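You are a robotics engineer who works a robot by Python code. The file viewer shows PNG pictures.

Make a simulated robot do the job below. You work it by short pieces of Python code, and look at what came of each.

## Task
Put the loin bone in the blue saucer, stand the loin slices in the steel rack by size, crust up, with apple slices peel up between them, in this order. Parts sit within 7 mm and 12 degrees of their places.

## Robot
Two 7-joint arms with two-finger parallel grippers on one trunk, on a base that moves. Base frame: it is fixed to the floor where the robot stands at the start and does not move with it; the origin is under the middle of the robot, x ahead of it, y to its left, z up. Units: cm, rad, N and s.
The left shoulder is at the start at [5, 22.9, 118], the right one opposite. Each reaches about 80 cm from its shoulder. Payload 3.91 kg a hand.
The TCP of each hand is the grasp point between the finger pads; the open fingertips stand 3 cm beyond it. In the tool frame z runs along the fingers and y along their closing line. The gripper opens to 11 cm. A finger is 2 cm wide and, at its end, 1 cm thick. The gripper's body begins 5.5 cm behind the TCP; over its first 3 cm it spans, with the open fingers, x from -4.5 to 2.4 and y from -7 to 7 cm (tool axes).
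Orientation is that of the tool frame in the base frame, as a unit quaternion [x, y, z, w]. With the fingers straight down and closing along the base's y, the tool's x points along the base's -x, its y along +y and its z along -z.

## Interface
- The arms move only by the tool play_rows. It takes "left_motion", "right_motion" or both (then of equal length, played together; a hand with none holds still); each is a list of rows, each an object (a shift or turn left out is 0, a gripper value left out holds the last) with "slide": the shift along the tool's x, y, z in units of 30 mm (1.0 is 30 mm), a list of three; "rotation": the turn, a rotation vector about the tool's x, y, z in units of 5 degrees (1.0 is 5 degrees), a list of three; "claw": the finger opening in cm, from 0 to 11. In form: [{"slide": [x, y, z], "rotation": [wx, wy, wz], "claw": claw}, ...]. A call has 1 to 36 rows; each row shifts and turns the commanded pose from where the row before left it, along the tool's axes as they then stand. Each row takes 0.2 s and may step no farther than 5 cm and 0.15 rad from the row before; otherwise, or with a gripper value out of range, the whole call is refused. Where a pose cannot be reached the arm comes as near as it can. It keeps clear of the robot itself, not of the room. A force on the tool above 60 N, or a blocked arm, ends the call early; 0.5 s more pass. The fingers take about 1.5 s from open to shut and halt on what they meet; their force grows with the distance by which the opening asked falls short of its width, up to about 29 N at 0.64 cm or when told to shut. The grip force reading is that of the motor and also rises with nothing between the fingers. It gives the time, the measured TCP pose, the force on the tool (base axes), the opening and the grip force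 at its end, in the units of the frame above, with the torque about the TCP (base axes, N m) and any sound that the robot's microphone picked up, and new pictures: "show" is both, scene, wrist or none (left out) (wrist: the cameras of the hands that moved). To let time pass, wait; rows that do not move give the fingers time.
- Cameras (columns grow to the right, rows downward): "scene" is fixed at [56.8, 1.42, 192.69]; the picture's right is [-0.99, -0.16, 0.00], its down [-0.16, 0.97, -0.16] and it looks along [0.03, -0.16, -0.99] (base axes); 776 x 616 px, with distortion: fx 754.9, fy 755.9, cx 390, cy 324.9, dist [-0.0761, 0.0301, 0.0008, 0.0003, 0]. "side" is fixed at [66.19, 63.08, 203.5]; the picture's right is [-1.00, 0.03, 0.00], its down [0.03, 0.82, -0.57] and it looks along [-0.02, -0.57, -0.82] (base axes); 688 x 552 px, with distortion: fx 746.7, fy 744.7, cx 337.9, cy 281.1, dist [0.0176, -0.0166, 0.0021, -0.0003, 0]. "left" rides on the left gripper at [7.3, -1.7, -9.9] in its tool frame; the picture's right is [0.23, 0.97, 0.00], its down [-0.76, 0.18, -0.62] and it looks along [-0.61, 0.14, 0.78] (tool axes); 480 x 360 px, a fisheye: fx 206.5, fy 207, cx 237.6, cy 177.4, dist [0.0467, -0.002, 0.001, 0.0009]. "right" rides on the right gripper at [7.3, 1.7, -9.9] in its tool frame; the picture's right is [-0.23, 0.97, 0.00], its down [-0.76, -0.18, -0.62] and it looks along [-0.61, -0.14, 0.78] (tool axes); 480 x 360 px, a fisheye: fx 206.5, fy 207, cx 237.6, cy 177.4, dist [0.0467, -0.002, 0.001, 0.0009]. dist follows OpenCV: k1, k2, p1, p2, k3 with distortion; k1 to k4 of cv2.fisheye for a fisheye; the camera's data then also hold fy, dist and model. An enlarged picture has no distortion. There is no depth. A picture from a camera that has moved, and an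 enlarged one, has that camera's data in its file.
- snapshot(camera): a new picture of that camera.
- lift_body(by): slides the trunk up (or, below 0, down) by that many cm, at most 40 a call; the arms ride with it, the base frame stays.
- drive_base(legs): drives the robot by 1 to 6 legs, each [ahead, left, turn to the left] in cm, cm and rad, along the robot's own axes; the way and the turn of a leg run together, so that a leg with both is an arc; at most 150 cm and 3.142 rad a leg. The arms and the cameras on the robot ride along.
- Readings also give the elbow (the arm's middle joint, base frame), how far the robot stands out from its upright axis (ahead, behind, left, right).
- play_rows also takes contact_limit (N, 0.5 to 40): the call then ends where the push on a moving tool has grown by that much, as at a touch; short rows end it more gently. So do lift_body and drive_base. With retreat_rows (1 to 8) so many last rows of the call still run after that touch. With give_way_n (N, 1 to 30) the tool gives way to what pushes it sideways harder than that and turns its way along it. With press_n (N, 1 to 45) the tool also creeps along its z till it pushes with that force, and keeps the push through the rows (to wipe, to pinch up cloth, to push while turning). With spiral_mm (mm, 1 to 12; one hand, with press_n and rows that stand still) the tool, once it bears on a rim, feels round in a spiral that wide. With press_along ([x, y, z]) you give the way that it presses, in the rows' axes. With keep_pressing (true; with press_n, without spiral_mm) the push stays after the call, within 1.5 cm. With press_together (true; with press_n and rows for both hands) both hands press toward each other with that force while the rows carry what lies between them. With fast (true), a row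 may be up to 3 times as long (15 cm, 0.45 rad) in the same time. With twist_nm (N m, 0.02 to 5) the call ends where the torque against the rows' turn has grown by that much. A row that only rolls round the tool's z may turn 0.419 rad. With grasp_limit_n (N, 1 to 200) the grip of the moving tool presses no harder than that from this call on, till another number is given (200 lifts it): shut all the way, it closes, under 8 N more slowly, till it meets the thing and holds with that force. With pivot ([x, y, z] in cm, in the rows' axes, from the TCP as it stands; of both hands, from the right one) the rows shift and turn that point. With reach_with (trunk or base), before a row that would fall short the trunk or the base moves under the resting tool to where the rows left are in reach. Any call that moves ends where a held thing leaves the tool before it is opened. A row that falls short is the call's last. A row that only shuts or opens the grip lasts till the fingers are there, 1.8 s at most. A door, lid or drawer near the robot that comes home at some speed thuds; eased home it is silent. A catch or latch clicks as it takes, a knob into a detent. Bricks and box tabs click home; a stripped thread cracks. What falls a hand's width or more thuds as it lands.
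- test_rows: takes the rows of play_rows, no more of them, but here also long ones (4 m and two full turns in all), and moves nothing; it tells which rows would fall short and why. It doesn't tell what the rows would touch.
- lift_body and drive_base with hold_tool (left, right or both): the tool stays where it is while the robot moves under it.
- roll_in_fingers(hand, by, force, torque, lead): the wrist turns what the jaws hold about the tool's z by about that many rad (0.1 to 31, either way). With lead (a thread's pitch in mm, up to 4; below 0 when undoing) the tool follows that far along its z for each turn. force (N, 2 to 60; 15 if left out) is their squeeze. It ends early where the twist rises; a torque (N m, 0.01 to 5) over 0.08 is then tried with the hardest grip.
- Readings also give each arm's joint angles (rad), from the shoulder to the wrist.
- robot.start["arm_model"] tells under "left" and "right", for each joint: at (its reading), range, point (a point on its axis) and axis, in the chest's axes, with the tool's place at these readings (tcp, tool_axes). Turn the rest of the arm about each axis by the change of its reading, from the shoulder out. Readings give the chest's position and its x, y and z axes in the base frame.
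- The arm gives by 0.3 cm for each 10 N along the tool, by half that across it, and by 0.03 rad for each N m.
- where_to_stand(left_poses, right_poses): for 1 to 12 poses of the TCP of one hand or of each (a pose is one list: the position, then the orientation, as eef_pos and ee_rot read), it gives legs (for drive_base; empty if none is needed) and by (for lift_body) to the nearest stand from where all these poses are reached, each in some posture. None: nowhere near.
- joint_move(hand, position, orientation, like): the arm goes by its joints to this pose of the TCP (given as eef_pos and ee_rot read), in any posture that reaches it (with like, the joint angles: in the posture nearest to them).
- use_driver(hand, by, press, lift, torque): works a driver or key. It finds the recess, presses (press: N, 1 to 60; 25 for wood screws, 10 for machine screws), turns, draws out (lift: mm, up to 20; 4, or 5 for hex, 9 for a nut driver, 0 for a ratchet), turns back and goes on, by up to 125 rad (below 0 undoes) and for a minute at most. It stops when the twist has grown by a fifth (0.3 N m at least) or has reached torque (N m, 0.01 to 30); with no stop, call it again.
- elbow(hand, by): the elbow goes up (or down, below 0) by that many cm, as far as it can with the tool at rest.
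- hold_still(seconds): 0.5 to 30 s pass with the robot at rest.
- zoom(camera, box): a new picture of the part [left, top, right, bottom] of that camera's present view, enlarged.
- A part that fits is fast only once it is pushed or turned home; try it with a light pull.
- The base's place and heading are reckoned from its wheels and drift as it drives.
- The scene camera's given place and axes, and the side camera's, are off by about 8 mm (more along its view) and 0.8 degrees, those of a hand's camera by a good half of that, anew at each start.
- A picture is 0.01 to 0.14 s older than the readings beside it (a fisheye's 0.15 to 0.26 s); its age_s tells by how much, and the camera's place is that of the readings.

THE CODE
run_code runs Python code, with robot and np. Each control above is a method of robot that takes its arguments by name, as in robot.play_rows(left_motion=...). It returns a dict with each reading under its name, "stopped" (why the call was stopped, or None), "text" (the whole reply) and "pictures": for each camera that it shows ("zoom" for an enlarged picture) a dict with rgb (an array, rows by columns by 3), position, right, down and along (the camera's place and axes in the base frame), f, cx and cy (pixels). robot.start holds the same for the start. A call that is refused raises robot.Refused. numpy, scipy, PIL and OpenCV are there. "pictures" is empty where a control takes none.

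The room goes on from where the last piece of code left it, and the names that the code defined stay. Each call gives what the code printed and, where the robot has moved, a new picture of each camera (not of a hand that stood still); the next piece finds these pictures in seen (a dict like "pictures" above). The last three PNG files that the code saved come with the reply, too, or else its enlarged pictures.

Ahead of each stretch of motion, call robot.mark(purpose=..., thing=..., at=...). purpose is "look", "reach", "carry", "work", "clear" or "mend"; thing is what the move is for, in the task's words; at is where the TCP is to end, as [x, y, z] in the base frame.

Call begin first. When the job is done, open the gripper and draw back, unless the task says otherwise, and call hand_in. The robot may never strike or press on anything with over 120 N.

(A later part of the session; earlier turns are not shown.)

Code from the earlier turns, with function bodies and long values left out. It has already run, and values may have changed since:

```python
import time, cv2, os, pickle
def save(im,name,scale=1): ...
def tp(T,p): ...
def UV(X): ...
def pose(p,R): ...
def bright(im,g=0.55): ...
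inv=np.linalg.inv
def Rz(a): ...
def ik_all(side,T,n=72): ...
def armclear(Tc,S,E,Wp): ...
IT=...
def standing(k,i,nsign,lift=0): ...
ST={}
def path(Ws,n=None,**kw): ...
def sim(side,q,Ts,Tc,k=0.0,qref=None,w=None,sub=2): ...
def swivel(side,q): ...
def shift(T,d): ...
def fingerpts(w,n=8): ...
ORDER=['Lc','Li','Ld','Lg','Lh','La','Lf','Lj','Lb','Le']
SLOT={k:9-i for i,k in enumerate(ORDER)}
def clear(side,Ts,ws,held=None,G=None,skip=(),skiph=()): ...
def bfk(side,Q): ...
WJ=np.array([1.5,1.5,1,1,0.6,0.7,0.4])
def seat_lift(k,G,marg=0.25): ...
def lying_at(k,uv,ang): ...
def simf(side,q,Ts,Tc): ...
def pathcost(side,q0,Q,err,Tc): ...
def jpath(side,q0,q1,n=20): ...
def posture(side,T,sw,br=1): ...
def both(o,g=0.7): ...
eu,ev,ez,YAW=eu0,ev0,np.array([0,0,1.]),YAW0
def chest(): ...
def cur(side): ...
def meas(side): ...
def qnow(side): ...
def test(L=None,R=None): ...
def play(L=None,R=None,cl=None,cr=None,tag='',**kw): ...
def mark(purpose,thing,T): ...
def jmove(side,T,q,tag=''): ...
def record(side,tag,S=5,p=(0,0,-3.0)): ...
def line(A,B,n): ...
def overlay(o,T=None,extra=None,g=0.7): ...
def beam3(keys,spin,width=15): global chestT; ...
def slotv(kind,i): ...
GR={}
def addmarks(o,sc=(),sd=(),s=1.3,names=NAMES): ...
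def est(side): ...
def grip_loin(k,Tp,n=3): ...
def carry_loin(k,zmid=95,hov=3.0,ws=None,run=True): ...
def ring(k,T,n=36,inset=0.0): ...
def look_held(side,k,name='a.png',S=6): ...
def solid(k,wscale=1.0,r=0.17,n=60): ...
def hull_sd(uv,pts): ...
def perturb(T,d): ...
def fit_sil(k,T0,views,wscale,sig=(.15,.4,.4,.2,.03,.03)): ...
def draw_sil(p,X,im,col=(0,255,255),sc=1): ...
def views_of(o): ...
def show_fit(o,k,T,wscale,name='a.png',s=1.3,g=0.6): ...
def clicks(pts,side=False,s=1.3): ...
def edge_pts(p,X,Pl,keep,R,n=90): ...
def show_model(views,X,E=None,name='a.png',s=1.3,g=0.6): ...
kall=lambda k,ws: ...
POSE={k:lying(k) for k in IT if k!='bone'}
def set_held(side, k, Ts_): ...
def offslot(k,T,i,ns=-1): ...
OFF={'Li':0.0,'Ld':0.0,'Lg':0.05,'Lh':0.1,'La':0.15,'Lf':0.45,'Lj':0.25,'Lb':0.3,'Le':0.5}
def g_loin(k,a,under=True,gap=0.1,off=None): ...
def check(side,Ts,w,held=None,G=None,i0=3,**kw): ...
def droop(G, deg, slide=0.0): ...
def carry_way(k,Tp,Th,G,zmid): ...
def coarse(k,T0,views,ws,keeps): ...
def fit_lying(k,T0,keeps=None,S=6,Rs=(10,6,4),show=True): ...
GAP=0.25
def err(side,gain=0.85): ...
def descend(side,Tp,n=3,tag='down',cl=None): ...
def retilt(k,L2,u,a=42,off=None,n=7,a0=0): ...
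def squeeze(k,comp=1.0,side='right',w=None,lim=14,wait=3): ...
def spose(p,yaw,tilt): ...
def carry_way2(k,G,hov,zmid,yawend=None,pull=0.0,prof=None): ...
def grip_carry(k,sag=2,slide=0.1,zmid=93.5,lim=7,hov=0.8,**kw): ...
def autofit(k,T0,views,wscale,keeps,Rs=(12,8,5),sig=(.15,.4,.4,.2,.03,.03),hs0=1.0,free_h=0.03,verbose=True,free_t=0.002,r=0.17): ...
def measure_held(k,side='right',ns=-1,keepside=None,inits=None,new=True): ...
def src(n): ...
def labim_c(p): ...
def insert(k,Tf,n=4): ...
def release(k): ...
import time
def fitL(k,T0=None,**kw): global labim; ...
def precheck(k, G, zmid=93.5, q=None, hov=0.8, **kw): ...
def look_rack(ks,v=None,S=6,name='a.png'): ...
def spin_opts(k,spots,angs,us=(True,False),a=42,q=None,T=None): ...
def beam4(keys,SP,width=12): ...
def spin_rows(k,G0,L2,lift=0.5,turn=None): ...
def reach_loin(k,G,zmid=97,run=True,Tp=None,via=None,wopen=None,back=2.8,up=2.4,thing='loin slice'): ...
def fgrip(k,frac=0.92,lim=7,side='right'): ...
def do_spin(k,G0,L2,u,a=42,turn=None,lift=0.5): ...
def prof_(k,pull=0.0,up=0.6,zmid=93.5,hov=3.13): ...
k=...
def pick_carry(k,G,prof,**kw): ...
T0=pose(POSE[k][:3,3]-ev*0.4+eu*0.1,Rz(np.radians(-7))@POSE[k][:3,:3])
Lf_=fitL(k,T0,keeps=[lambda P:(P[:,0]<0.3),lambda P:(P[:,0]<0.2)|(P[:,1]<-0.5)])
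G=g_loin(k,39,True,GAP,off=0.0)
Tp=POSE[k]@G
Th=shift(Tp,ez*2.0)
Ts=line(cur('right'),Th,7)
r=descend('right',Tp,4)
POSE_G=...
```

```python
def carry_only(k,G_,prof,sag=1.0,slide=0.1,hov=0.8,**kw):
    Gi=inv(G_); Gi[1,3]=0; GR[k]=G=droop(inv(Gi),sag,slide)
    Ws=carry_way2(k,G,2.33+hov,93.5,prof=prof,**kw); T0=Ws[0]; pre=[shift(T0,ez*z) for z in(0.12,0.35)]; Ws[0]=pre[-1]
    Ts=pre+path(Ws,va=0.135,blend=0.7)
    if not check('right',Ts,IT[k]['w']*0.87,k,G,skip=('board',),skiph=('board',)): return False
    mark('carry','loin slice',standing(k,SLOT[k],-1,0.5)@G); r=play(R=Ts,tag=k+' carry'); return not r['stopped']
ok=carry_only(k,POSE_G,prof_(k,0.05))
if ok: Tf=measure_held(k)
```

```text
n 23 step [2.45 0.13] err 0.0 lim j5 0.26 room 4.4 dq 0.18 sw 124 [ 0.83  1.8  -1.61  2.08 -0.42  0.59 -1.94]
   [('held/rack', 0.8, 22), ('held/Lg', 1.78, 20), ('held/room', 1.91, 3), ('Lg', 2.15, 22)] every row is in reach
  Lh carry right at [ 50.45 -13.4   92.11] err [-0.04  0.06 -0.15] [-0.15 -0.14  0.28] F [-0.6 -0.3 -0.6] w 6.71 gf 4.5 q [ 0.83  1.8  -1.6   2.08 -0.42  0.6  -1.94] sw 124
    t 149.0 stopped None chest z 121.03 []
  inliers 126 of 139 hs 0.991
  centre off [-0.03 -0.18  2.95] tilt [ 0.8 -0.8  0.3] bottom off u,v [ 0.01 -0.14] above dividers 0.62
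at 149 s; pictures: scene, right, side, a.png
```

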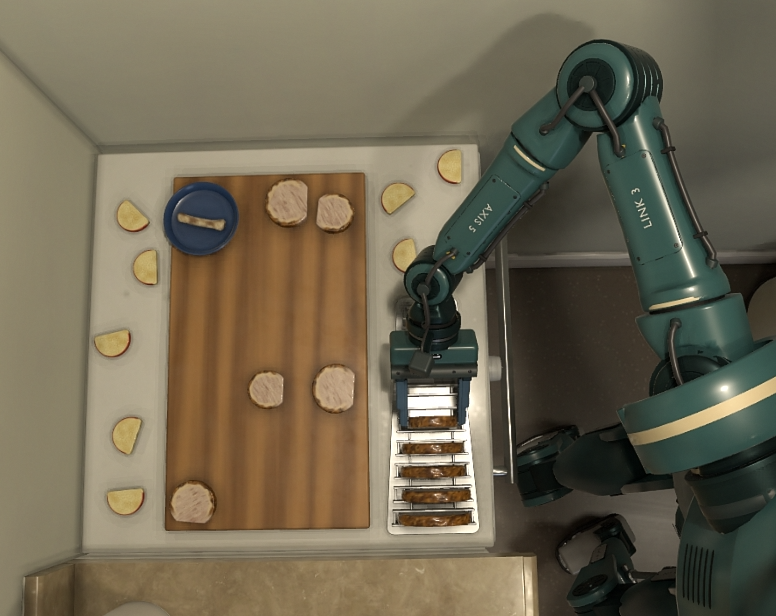

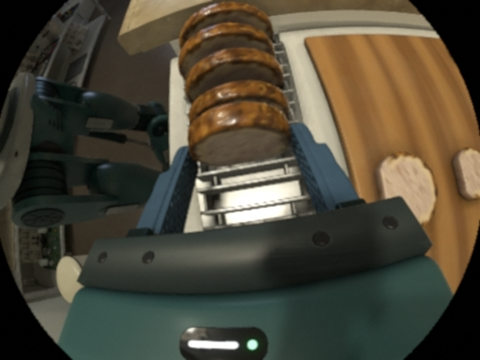

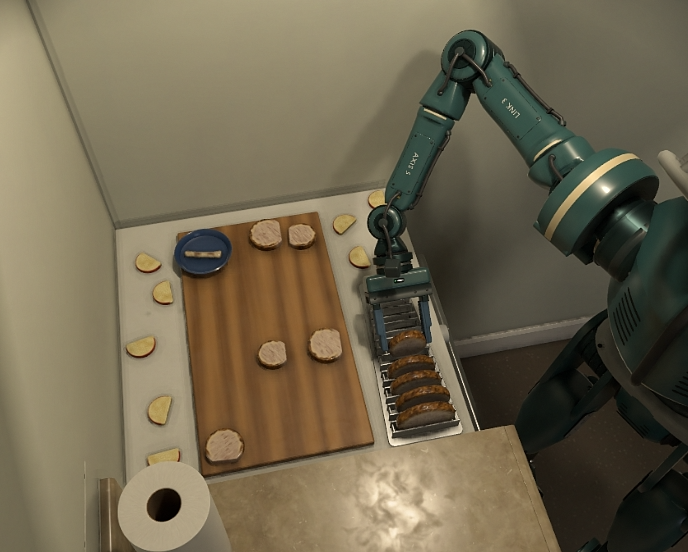

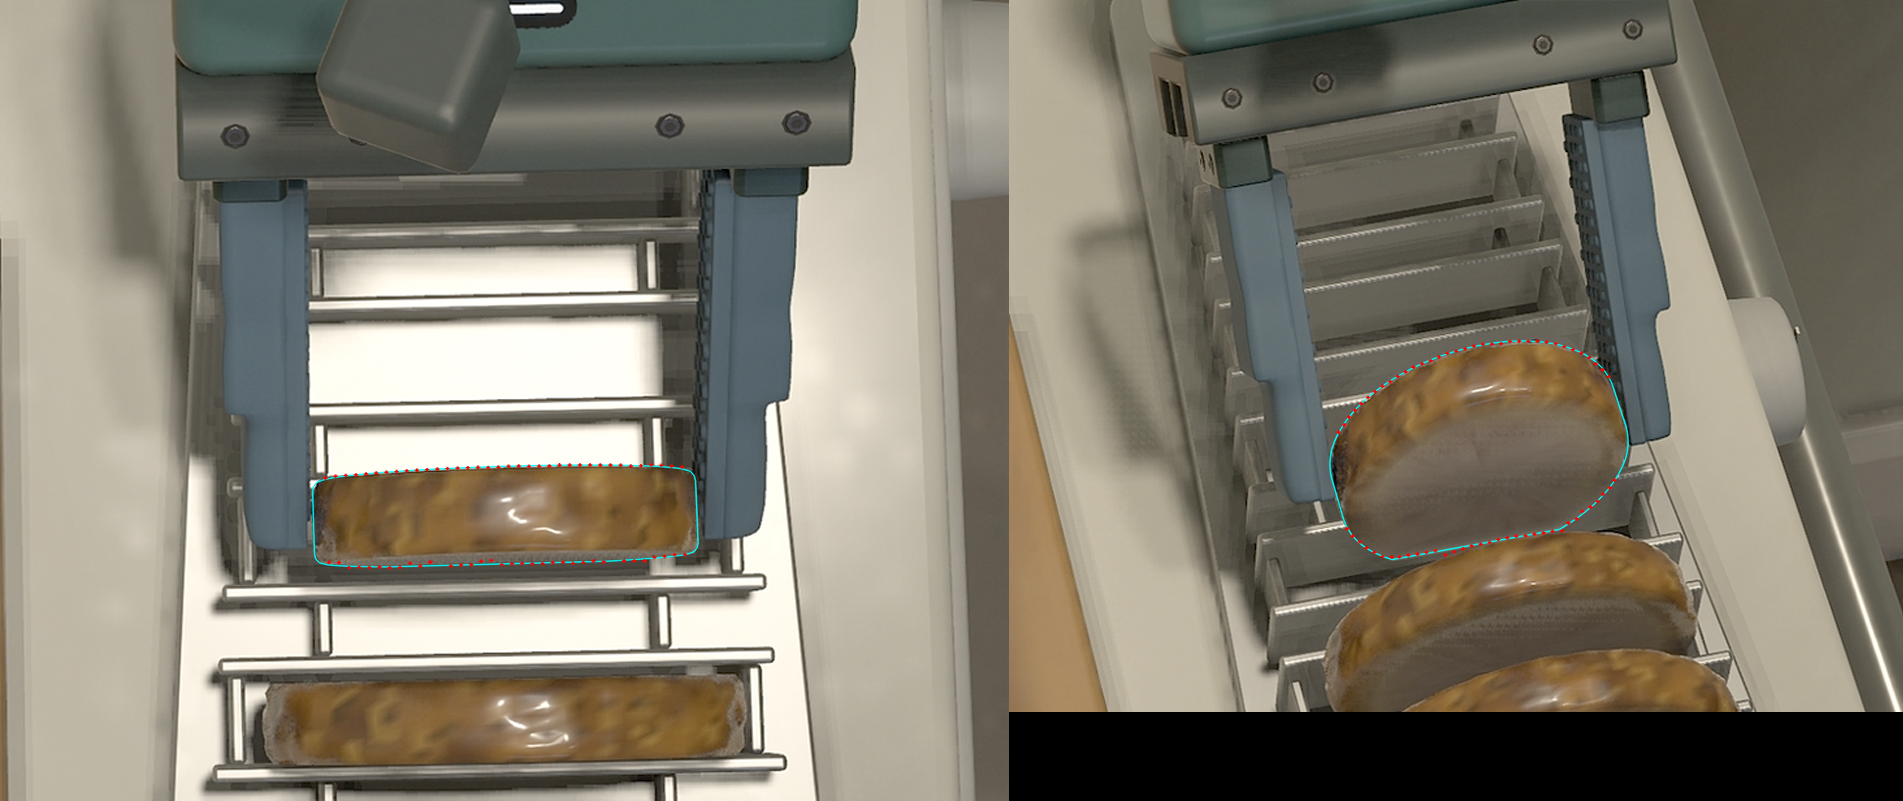

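```python
r=insert(k,Tf)
if r and not r['stopped']:
    release(k); look_rack(['Lh','Lg'],name='b.png')
    for kk in('La','Lf','Lj','Lb','Le'): POSE[kk]=fitL(kk,show=False)
    B=beam4(['La','Lf','Lj','Lb','Le'],{'La':[(73,-36),(72,-28)],'Le':[(73.5,-18)],'Lf':[(65,-12)]},10)
    for b in B[:2]:
        print(round(b[0],1))
        for h in b[3]: print('   ',*h)
print({kk:(IT[kk]['w'],IT[kk]['h'],IT[kk]['d']) for kk in ORDER})
```

```text
seat lift 0.96 rack clearance 0.26
  Lh insert right at [ 50.59 -13.27  90.18] err [ 0.06 -0.01 -0.13] [0.2  0.09 0.26] F [ 0.1  0.6 -0.7] w 6.71 gf 5.3 q [ 0.81  1.75 -1.62  2.04 -0.41  0.57 -1.96] sw 125
    t 150.2 stopped None chest z 121.03 []
  Lh open right at [ 50.58 -13.27  90.18] err [ 0.05 -0.02 -0.13] [0.14 0.08 0.2 ] F [ 1.1 -0.1  0.4] w 9.31 gf 0.0 q [ 0.81  1.75 -1.62  2.04 -0.41  0.57 -1.96] sw 125
    t 151.0 stopped None chest z 121.03 []
  shift [ 0.07 -0.02 -0.  ] turn [ 0.   0.  -0.4] h,t scale 0.995 0.999 n [90, 90] inliers 0.77
  La [ 70.59 -43.72  86.73] -1.9
  shift [ 0.04 -0.07 -0.  ] turn [ 0.  -0.  -0.6] h,t scale 0.997 1.0 n [90, 90] inliers 0.82
  Lf [ 63.91 -16.2   86.73] -3.9
  shift [ 0.09  0.   -0.04] turn [ 0.   0.  -0.7] h,t scale 0.992 0.999 n [90, 90] inliers 0.91
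  Lj [84.02 -0.55 86.69] -95.4
  shift [ 0.04 -0.08 -0.01] turn [ 0.   0.  -0.3] h,t scale 0.996 1.0 n [90, 90] inliers 0.89
  Lb [ 63.95 -41.95  86.72] 173.5
  shift [ 0.05 -0.08  0.01] turn [ 0.  -0.  -0.5] h,t scale 0.995 1.0 n [90, 90] inliers 0.81
  Le [ 73.53 -16.22  86.74] -2.1
67.4
    La ('spin', (73, -36), True, 100) 21.2 44 m 0.26 c 4.3 st 0.49 err 0.024 sw 131 [ 0.62  1.82 -1.46  2.02 -0.36  0.61 -2.04]
    Lf ('spin', (65, -12), False, -130) 14.5 51 m 0.39 c 4.8 st 0.40 err 0.001 sw 141 [ 0.25  1.89 -1.2   1.98 -0.16  0.63  0.91]
    Lj (False, 45) 11.1 40 m 0.38 c 6.0 st 0.28 err 0.001 sw 148 [ 0.12  1.93 -1.17  1.91 -0.    0.72  0.73]
    Lb (True, 42) 7.9 29 m 0.16 c 3.1 st 0.36 err 0.002 sw 128 [ 1.1   1.92 -1.89  1.78  2.7  -0.93  1.04]
    Le ('spin', (73.5, -18), False, 100) 12.7 44 m 0.17 c 3.2 st 0.27 err 0.001 sw 123 [ 1.29  1.97 -1.99  1.72  2.55 -1.02 -2.03]
67.5
    La ('spin', (73, -36), True, 100) 21.2 44 m 0.26 c 4.3 st 0.49 err 0.024 sw 131 [ 0.62  1.82 -1.46  2.02 -0.36  0.61 -2.04]
    Lf ('spin', (65, -12), False, -130) 14.5 51 m 0.39 c 4.8 st 0.40 err 0.001 sw 141 [ 0.25  1.89 -1.2   1.98 -0.16  0.63  0.91]
    Lj (False, 45) 11.1 40 m 0.38 c 6.0 st 0.28 err 0.001 sw 148 [ 0.12  1.93 -1.17  1.91 -0.    0.72  0.73]
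    Lb (True, 42) 7.9 29 m 0.16 c 3.1 st 0.36 err 0.002 sw 128 [ 1.1   1.92 -1.89  1.78  2.7  -0.93  1.04]
    Le ('spin', (73.5, -18), False, 130) 12.9 47 m 0.17 c 3.3 st 0.26 err 0.000 sw 123 [ 1.27  1.96 -1.98  1.72  2.56 -1.02 -2.03]
{'Lc': (10, 7.85, 3.5), 'Li': (9.5, 7.55, 3.35), 'Ld': (9, 7.25, 3.2), 'Lg': (8.5, 6.9, 3.07), 'Lh': (8, 6.65, 2.95), 'La': (7.5, 6.3, 2.8), 'Lf': (7, 5.95, 2.65), 'Lj': (6.5, 5.7, 2.53), 'Lb': (6, 5.4, 2.4), 'Le': (5.5, 5.1, 2.27)}
at 151 s; pictures: scene, right, side, b.png
```

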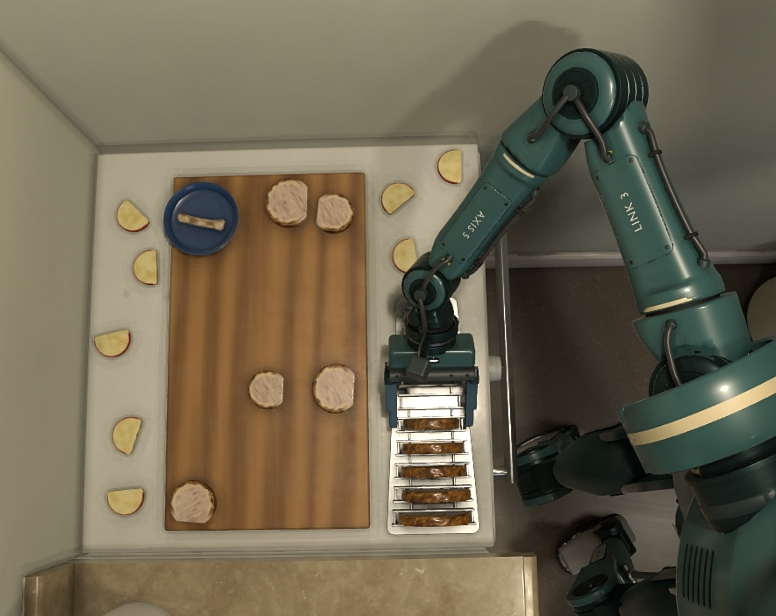

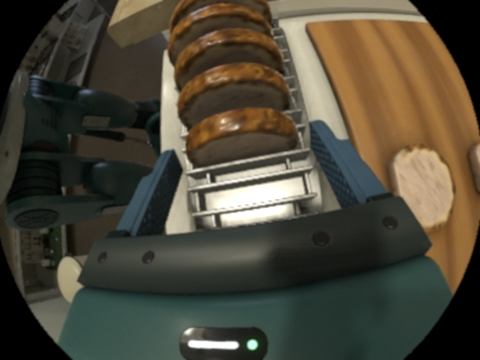

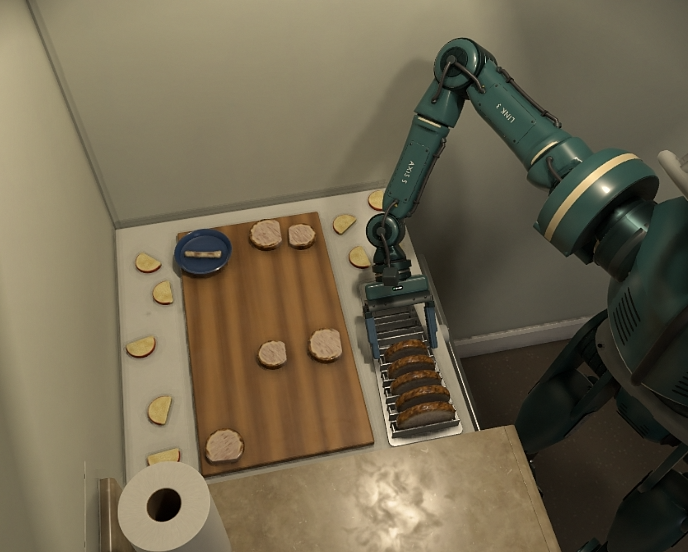

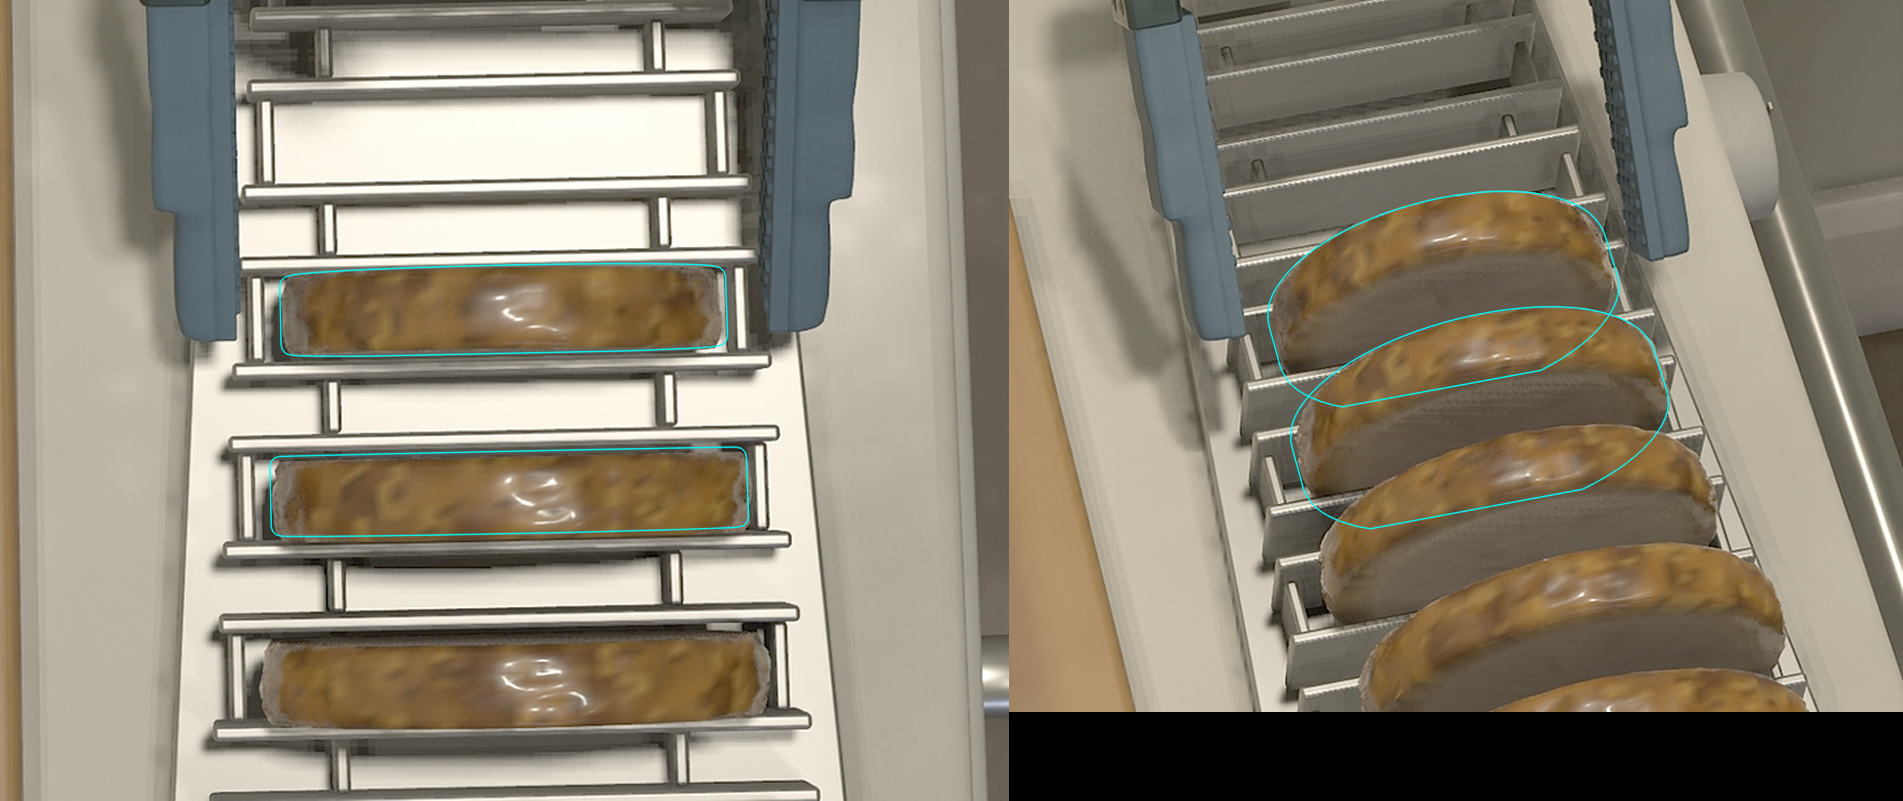

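```python
def retreat(T0,back=2.8,up=2.6): return shift(T0,-T0[:3,2]*back+ez*up)
def chain(k,o):
    # returns first grasp pose, row poses from there to the seat, final grip
    if o[0]=='spin':
        _,sp,u0,ang=o; a=39 if u0 else 45
        G0=g_loin(k,0,u0,GAP); L2=lying_at(k,sp,ang); G=g_loin(k,a,u0,GAP); Tp=POSE[k]@G0
        Ts=path([Tp,shift(Tp,ez*.5),shift(L2@G0,ez*.5),L2@G0,L2@G],vl=5,va=0.2); Tl=L2@G; S0=L2
    else:
        u0,a=o; G=g_loin(k,a,u0,GAP); Tp=Tl=POSE[k]@G; Ts=[]; S0=POSE[k]
    P_=POSE[k]; POSE[k]=S0
    try: Ws=carry_way2(k,G,3.13,93.5,prof=prof_(k,0.1))
    finally: POSE[k]=P_
    Ws[0]=Tl; Te=standing(k,SLOT[k],-1,seat_lift(k,G))@G
    return Tp,Ts+path(Ws+[Te],vl=5,va=0.2),Te
def beam5(keys,OPT,width=8,q0=None,T0=None):
    Tc=chest(); B=[(0,qnow('right') if q0 is None else q0,cur('right') if T0 is None else T0,[])]
    for k in keys:
        cand=[]
        for o in OPT[k]:
            Tp,Ts,Te=chain(k,o); Th=shift(Tp,ez*3.5); r=ik_all('right',inv(Tc)@Th,36)
            if r is None: continue
            for q,ph in zip(r[0],np.degrees(r[2])):
                if not 55<ph<145 or (q[1]>np.pi/2 and q[0]<0): continue
                Q,e=simf('right',q,[Tp]+Ts,Tc); c,m,cl,st_=pathcost('right',q,Q,e,Tc)
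                if c<25: cand.append((c+0.08*len(Ts)+3*(o[0]=='spin'),o,q,ph,Q[-1],Te,'m %.2f c %.1f st %.2f err %.3f sw %.0f'%(m,cl,st_,e,swivel('right',Q[-1]))))
        NB=[]
        for c0,q,T,h in B:
            qa=simf('right',q,[retreat(T)]*2,Tc)[0][-1]
            for c,o,qp,ph,qe,Te,s in cand:
                Q=qa+(qp-qa)*np.linspace(0,1,9)[:,None]; S,E,Wp,P,R=bfk('right',Q); cl=armclear(Tc,S,E,Wp).min()
                cj=np.linalg.norm((qp-qa)*WJ)+2*max(0,2.5-cl)
                NB.append((c0+c+cj,qe,Te,h+[(k,o,'sw0 %.0f'%ph,qp.round(2),'reach %.1f c %.1f | %.1f'%(cj,cl,c),s,qe.round(2))]))
        NB.sort(key=lambda a:a[0]); B=[]; seen_=set()
        for b in NB:
            key=(b[3][-1][1],b[3][-1][2],b[1][5]>0)
            if key not in seen_: seen_.add(key); B.append(b)
        B=B[:width]
    return B
OPT={'La':[('spin',sp,u,a) for sp in[(71.5,-35)] for u,a in((True,100),(True,140),(False,-130),(False,100))],
     'Lf':[(True,35),(True,30),('spin',(64,-16.2),True,110)],'Lj':[(True,39),(False,45)],'Lb':[(True,39),(False,45)],
     'Le':[(True,30),('spin',(72,-17),True,110),('spin',(72,-17),False,-130)]}
t0=time.time(); B=beam5(['La','Lf','Lj','Lb','Le'],OPT,25); print(time.time()-t0)
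for b in B[:2]:
    print(round(b[0],1))
    for h in b[3]: print('   ',*h)
```

```text
4.336359739303589
43.8
    La ('spin', (71.5, -35), False, 100) sw0 100 [ 1.03  1.44 -1.26  0.96  1.65 -1.35 -0.07] reach 2.5 c 4.2 | 8.8 m 0.39 c 3.9 st 0.23 err 0.000 sw 122 [ 1.02  1.83 -1.76  2.05  2.47 -0.64 -1.76]
    Lf (True, 30) sw0 80 [ 0.96  1.06 -1.01  1.3   1.62 -1.91 -2.46] reach 2.0 c 3.7 | 5.8 m 0.16 c 5.0 st 0.34 err 0.001 sw 149 [ 0.02  1.81 -1.12  1.81  0.21  0.9  -2.61]
    Lj (False, 45) sw0 90 [ 1.25  0.72 -1.43  0.59 -0.83  1.15 -1.49] reach 3.0 c 5.4 | 6.0 m 0.38 c 3.1 st 0.28 err 0.001 sw 109 [ 1.64  2.01 -2.18  1.91 -0.87  0.97  1.42]
    Lb (False, 45) sw0 100 [ 1.75  2.17 -2.13  1.88 -2.25  0.5   0.62] reach 1.0 c 3.2 | 4.1 m 0.29 c 3.1 st 0.24 err 0.000 sw 113 [ 1.54  2.01 -2.12  1.82 -0.78  1.02  1.3 ]
    Le ('spin', (72, -17), True, 110) sw0 100 [ 1.49  1.14 -1.75  1.37 -1.56  1.32  0.68] reach 1.6 c 3.1 | 9.1 m 0.41 c 3.1 st 0.21 err 0.000 sw 119 [ 1.5   1.98 -2.16  1.64 -0.56  1.13 -2.07]
43.9
    La ('spin', (71.5, -35), False, 100) sw0 100 [ 1.03  1.44 -1.26  0.96  1.65 -1.35 -0.07] reach 2.5 c 4.2 | 8.8 m 0.39 c 3.9 st 0.23 err 0.000 sw 122 [ 1.02  1.83 -1.76  2.05  2.47 -0.64 -1.76]
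    Lf (True, 30) sw0 80 [ 0.96  1.06 -1.01  1.3   1.62 -1.91 -2.46] reach 2.0 c 3.7 | 5.8 m 0.16 c 5.0 st 0.34 err 0.001 sw 149 [ 0.02  1.81 -1.12  1.81  0.21  0.9  -2.61]
    Lj (False, 45) sw0 90 [ 1.25  0.72 -1.43  0.59 -0.83  1.15 -1.49] reach 3.0 c 5.4 | 6.0 m 0.38 c 3.1 st 0.28 err 0.001 sw 109 [ 1.64  2.01 -2.18  1.91 -0.87  0.97  1.42]
    Lb (False, 45) sw0 90 [ 1.94  2.25 -2.18  1.88 -2.21  0.61  0.45] reach 1.1 c 3.2 | 3.8 m 0.26 c 3.4 st 0.22 err 0.000 sw 100 [ 1.84  2.11 -2.25  1.82 -0.97  1.16  1.43]
    Le ('spin', (72, -17), True, 110) sw0 110 [ 1.72  1.1  -2.09  1.37 -1.42  1.21  0.67] reach 1.7 c 3.3 | 9.2 m 0.28 c 3.4 st 0.19 err 0.000 sw 103 [ 1.85  2.1  -2.28  1.64 -0.81  1.26 -1.9 ]
at 151 s; pictures: none, as the robot has not moved
```

```python
k='La'; u0=False; G0=g_loin(k,0,u0,GAP); Tp=POSE[k]@G0; L2=lying_at(k,(71.5,-35),100); G=g_loin(k,45,u0,GAP)
def plan_j(Th,sw,br,w,back=2.8,up=2.6,A=None):
    A=retreat(cur('right'),back,up) if A is None else A; qa=sim('right',qnow('right'),line(cur('right'),A,3),chest())[-1][0]; qp=posture('right',Th,sw,br)
    Tj=jpath('right',qa,qp,25); Q=qa+(qp-qa)*np.linspace(0,1,25)[:,None]; S,E,Wp,P,R=bfk('right',Q)
    print('  qa',qa.round(2),'qp',qp.round(2),'arm %.1f'%armclear(chest(),S,E,Wp).min(),clear('right',Tj[1:],w)); print('  ',np.array([UV(T[:3,3]) for T in Tj[::4]]).round(1).tolist())
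    return A,qp
Th=shift(Tp,ez*4); A,qp=plan_j(Th,100,-1,9.3)
print(clear('right',[Tp],8.6,skip=('board',)))
sp=spin_rows(k,G0,L2); rt=retilt(k,L2,u0,45)
print(len(sp),clear('right',sp,6.6,k,G0,skip=('board',),skiph=('board',)))
P_=POSE[k]; POSE[k]=L2
print(clear('right',rt+[L2@G],8.8,skip=('board',)))
q1=sim('right',qp,[Tp]+sp+rt,chest()); print(q1[-1][0].round(2),max(a[1][0] for a in q1),min(a[3] for a in q1))
precheck(k,G,q=q1[-1][0],prof=prof_(k,0.05)); POSE[k]=P_
Te=standing(k,SLOT[k],-1,seat_lift(k,G))@G; print(seat_lift(k,G),clear('right',[Te],7,k,G))
```

```text
qa [ 0.83  1.89 -1.54  2.09 -0.43  0.69 -1.89] qp [ 1.08  1.45 -1.31  0.96  1.65 -1.35 -0.06] arm 4.2 [((0.73, 19), 'room'), ((1.21, 19), 'La'), ((1.91, 0), 'Lh'), ((2.61, 19), 'board')]
   [[50.5, -15.4, 94.7], [64.3, -19.9, 95.9], [74.3, -28.8, 97.4], [78.6, -38.8, 97.6], [77.7, -45.8, 96.0], [74.2, -47.3, 93.8], [70.8, -43.7, 93.3]]
[((0.55, 0), 'La'), ((1.58, 0), 'room'), ((3.5, 0), 'Lb'), ((6.02, 0), 'saucer')]
17 [((0.78, 6), 'held/Lb'), ((1.38, 16), 'held/room'), ((1.63, 16), 'room'), ((2.54, 9), 'saucer')]
[((0.65, 2), 'La'), ((1.58, 7), 'room'), ((2.37, 7), 'Lb'), ((3.21, 7), 'saucer')]
[ 1.07  1.24 -1.5   1.47  0.77 -1.58 -0.95] 2.2469334198890888e-14 4.971463050869819
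  pick q [ 1.07  1.24 -1.5   1.47  0.77 -1.58 -0.95] n 17 err 0.00 lim j5 0.36 room 3.8 dq 0.16 end [ 1.06  1.88 -1.75  2.07  2.5  -0.69 -1.76] [((0.8, 13), 'held/rack'), ((1.8, 13), 'held/Lh'), ((2.19, 13), 'Lh'), ((2.4, 13), 'rack')]
1.0442135623730877 [((-1.29, 0), 'held/rack'), ((0.25, 0), 'rack'), ((1.36, 0), 'held/room'), ((1.8, 0), 'held/Lh')]
at 151 s; pictures: none, as the robot has not moved
```

```python
for dv,dz,du in((8,7,-3),(6,7,-2),(10,6,-4)):
    Th=shift(Tp,ez*dz+ev*dv+eu*du); A,qp=plan_j(Th,100,-1,9.3)
    Ts=path([Th,shift(Tp,ez*3.2),(shift(Tp,ez*0.8),0.5)]); o_=sim('right',qp,Ts,chest()); print('   rows',len(Ts),o_[-1][0].round(2),clear('right',Ts,8.7,skip=('board',)))
```

```text
qa [ 0.83  1.89 -1.54  2.09 -0.43  0.69 -1.89] qp [ 0.34  1.6  -0.54  1.42  1.63 -1.37  0.27] arm 4.2 [((1.86, 0), 'Lh'), ((4.19, 0), 'Lg'), ((5.2, 0), 'Lf'), ((5.43, 0), 'rack')]
   [[50.5, -15.4, 94.7], [62.7, -17.7, 97.0], [72.0, -23.5, 99.3], [76.6, -30.7, 100.0], [76.4, -36.3, 98.7], [72.8, -38.0, 96.7], [67.8, -35.7, 96.3]]
   rows 7 [ 0.47  1.33 -0.51  0.92  1.42 -1.42 -0.09] [((0.6, 5), 'La'), ((2.38, 6), 'room'), ((3.53, 6), 'Lb'), ((6.03, 5), 'saucer')]
  qa [ 0.83  1.89 -1.54  2.09 -0.43  0.69 -1.89] qp [ 1.32  1.56 -1.5   1.32  1.61 -1.4   0.19] arm 4.2 [((1.8, 0), 'Lh'), ((3.26, 17), 'La'), ((4.15, 0), 'Lg'), ((4.45, 18), 'board')]
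   [[50.5, -15.4, 94.7], [63.0, -18.5, 96.6], [72.2, -25.6, 98.2], [76.3, -33.8, 98.4], [75.9, -39.6, 97.0], [72.7, -40.8, 95.6], [68.8, -37.7, 96.3]]
   rows 7 [ 1.2   1.41 -1.57  0.92  1.76 -1.25 -0.09] [((0.6, 5), 'La'), ((2.38, 6), 'room'), ((3.53, 6), 'Lb'), ((6.03, 5), 'saucer')]
  qa [ 0.83  1.89 -1.54  2.09 -0.43  0.69 -1.89] qp [ 1.    1.6  -1.22  1.51  1.6  -1.35  0.35] arm 4.2 [((1.78, 0), 'Lh'), ((4.07, 1), 'Lg'), ((4.19, 18), 'board'), ((4.85, 23), 'Lb')]
   [[50.5, -15.4, 94.7], [62.0, -17.4, 96.7], [70.6, -23.1, 98.3], [74.8, -30.0, 98.4], [74.6, -35.1, 96.8], [71.3, -36.3, 95.1], [66.8, -33.7, 95.3]]
   rows 8 [ 0.95  1.41 -1.25  0.92  1.67 -1.29 -0.08] [((0.6, 6), 'La'), ((2.38, 7), 'room'), ((3.53, 7), 'Lb'), ((6.03, 6), 'saucer')]
at 151 s; pictures: none, as the robot has not moved
```

```python
def reach_j(k,Tp,A,Th,qp,w,thing='loin slice',mid=3.2):
    mark('reach',thing,Tp); r=play(R=line(cur('right'),A,3),tag='back')
    if r['stopped']: return False
    r=jmove('right',Th,qp,k+' swing')
    if r['stopped']: return False
    Ts=path([cur('right')]+([shift(Tp,ez*mid)] if Th[2,3]-Tp[2,3]>mid+0.5 else [])+[(shift(Tp,ez*0.8),0.5)])
    if not check('right',Ts,w,i0=min(3,len(Ts)-1),skip=('board',)): return False
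    r=play(R=Ts,cr=w,tag=k+' reach'); return not r['stopped']
Th=shift(Tp,ez*6.5+ev*10-eu*4); A,qp=plan_j(Th,100,-1,9.3)
if reach_j(k,Tp,A,Th,qp,8.7):
    o=record('right','La hover',6,p=(0,0,1.0)); save(cv2.resize(overlay(o,extra=tp(POSE[k],solid(k)[::7])),None,fx=1.3,fy=1.3,interpolation=cv2.INTER_CUBIC),'a.png')
```

```text
qa [ 0.83  1.89 -1.54  2.09 -0.43  0.69 -1.89] qp [ 0.82  1.6  -1.03  1.51  1.61 -1.36  0.35] arm 4.2 [((1.8, 0), 'Lh'), ((4.11, 1), 'Lg'), ((4.8, 18), 'board'), ((5.12, 1), 'Lf')]
   [[50.5, -15.4, 94.7], [62.1, -17.4, 96.9], [70.8, -23.0, 98.7], [75.0, -29.8, 98.9], [74.8, -34.9, 97.5], [71.5, -36.3, 95.7], [66.8, -33.7, 95.8]]
  back right at [ 50.63 -15.43  94.71] err [0.1  0.01 0.04] [0.21 0.01 0.22] F [-0.1 -1.2 -0.3] w 9.31 gf 0.1 q [ 0.83  1.89 -1.54  2.09 -0.43  0.69 -1.89] sw 124
    t 152.2 stopped None chest z 121.03 []
right err [-0.086 -0.009 -0.036] [-0.03 -0.17 -0.05] [ 0.946  1.6   -1.166  1.513  1.6   -1.351  0.353] sw 100 t 155.7 None
  n 8 step [3.33 0.  ] err 0.0 lim j6 0.65 room 5.0 dq 0.16 sw 102 [ 0.91  1.4  -1.19  0.92  1.66 -1.29 -0.08]
   [('La', 0.6, 6), ('room', 2.38, 7), ('Lb', 3.53, 7), ('saucer', 6.03, 6)] every row is in reach
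  La reach right at [ 70.89 -43.77  90.01] err [ 0.1  -0.04 -0.07] [ 0.07 -0.12 -0.08] F [0.  0.6 0.6] w 8.72 gf 0.1 q [ 0.89  1.4  -1.16  0.9   1.65 -1.29 -0.09] sw 101
    t 157.5 stopped None chest z 121.28 []
at 158 s; pictures: scene, right, side, a.png
```

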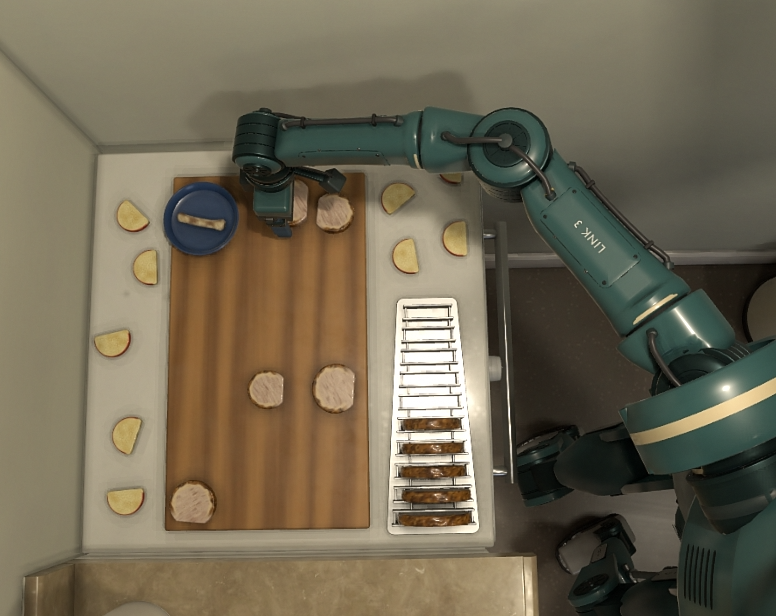

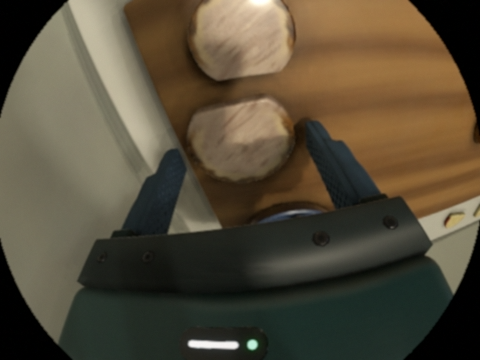

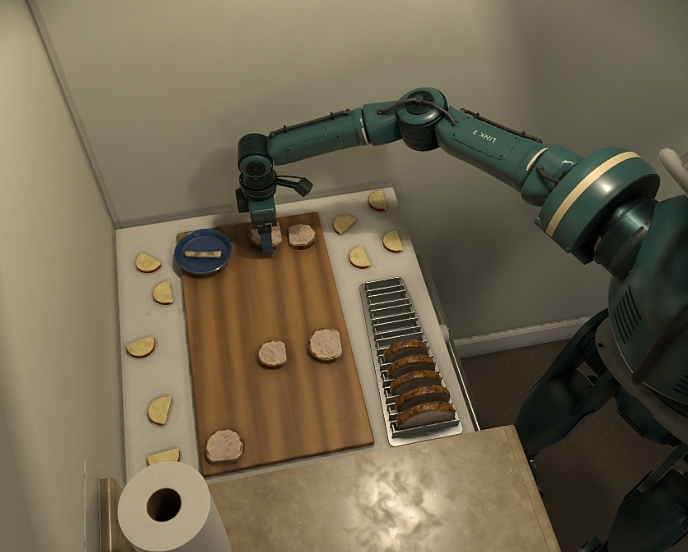

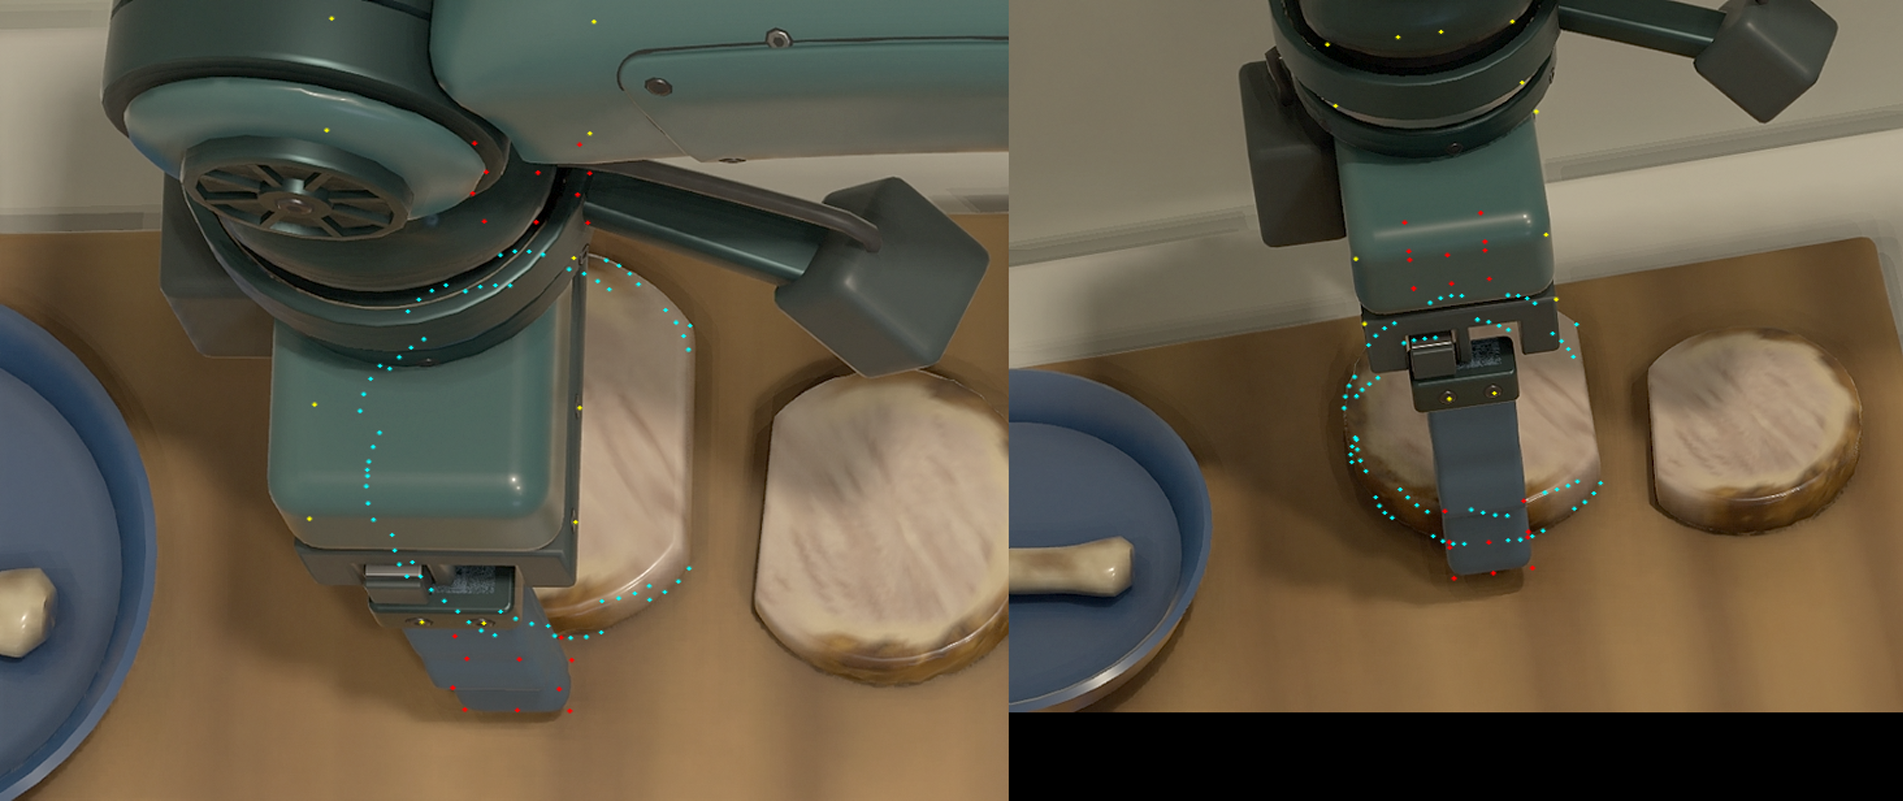

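```python
OFF['La']=0.05
ok=do_spin(k,G0,L2,u0,45); print(ok)
if ok: Lf_=fitL(k)
```

```text
down right at [ 70.73 -43.73  89.2 ] err [ 0.02 -0.03 -0.14] [-0.05 -0.13 -0.05] F [0.8 0.3 0.2] w 8.72 gf 0.0 q [ 0.87  1.39 -1.17  0.91  1.66 -1.27 -0.09] sw 102
    t 158.5 stopped None chest z 121.28 []
  La grip right at [ 70.71 -43.74  89.2 ] err [-0.   -0.04 -0.14] [-0.05 -0.13 -0.05] F [ 0.5 -1.2  0.7] w 7.17 gf 4.8 q [ 0.87  1.39 -1.17  0.91  1.66 -1.27 -0.09] sw 102
    t 160.2 stopped None chest z 121.28 []
  wait right at [ 70.7  -43.75  89.19] err [-0.01 -0.05 -0.15] [-0.06 -0.1  -0.05] F [ 0.5 -0.1  0.3] w 6.72 gf 5.4 q [ 0.87  1.39 -1.17  0.91  1.66 -1.27 -0.09] sw 102
    t 160.9 stopped None chest z 121.28 []
  n 17 step [0.67 0.13] err 0.0 lim j6 0.72 room 5.0 dq 0.11 sw 99 [ 0.9   1.38 -1.17  1.19  1.56 -1.29 -1.56]
   [('held/Lb', 0.69, 6), ('held/room', 1.49, 16), ('room', 1.74, 16), ('saucer', 2.56, 9)] every row is in reach
  La turn right at [ 71.37 -34.64  89.47] err [-0.01  0.13  0.03] [-0.04 -0.11  0.02] F [-0.6 -0.2  0. ] w 6.34 gf 4.8 q [ 0.89  1.38 -1.16  1.18  1.56 -1.28 -1.56] sw 99
    t 164.7 stopped None chest z 121.69 []
  open right at [ 71.38 -34.63  89.47] err [-0.01  0.14  0.03] [-0.04 -0.11  0.02] F [ 0.7 -0.8  0.4] w 8.77 gf 0.1 q [ 0.89  1.38 -1.16  1.18  1.56 -1.28 -1.56] sw 99
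    t 165.9 stopped None chest z 121.69 []
  n 7 step [0.27 0.13] err 0.0 lim j6 0.41 room 9.0 dq 0.14 sw 99 [ 0.94  1.23 -1.33  1.45  0.72 -1.6  -0.98]
   [('La', 0.65, 2), ('room', 1.85, 0), ('Lb', 2.36, 4), ('saucer', 3.14, 6)] every row is in reach
  retilt right at [ 71.23 -33.54  89.55] err [-0.01  0.02 -0.01] [ 0.07 -0.03 -0.1 ] F [ 0.1 -0.4  0.4] w 8.77 gf 0.0 q [ 0.92  1.23 -1.31  1.45  0.71 -1.6  -0.98] sw 98
    t 167.7 stopped None chest z 121.69 []
True
  shift [-0.01  0.17  0.01] turn [-0.  -0.   2.8] h,t scale 1.004 1.0 n [64, 58] inliers 0.85
  La [ 71.49 -34.83  86.74] 102.8
at 168 s; pictures: scene, right, side, a.png
```

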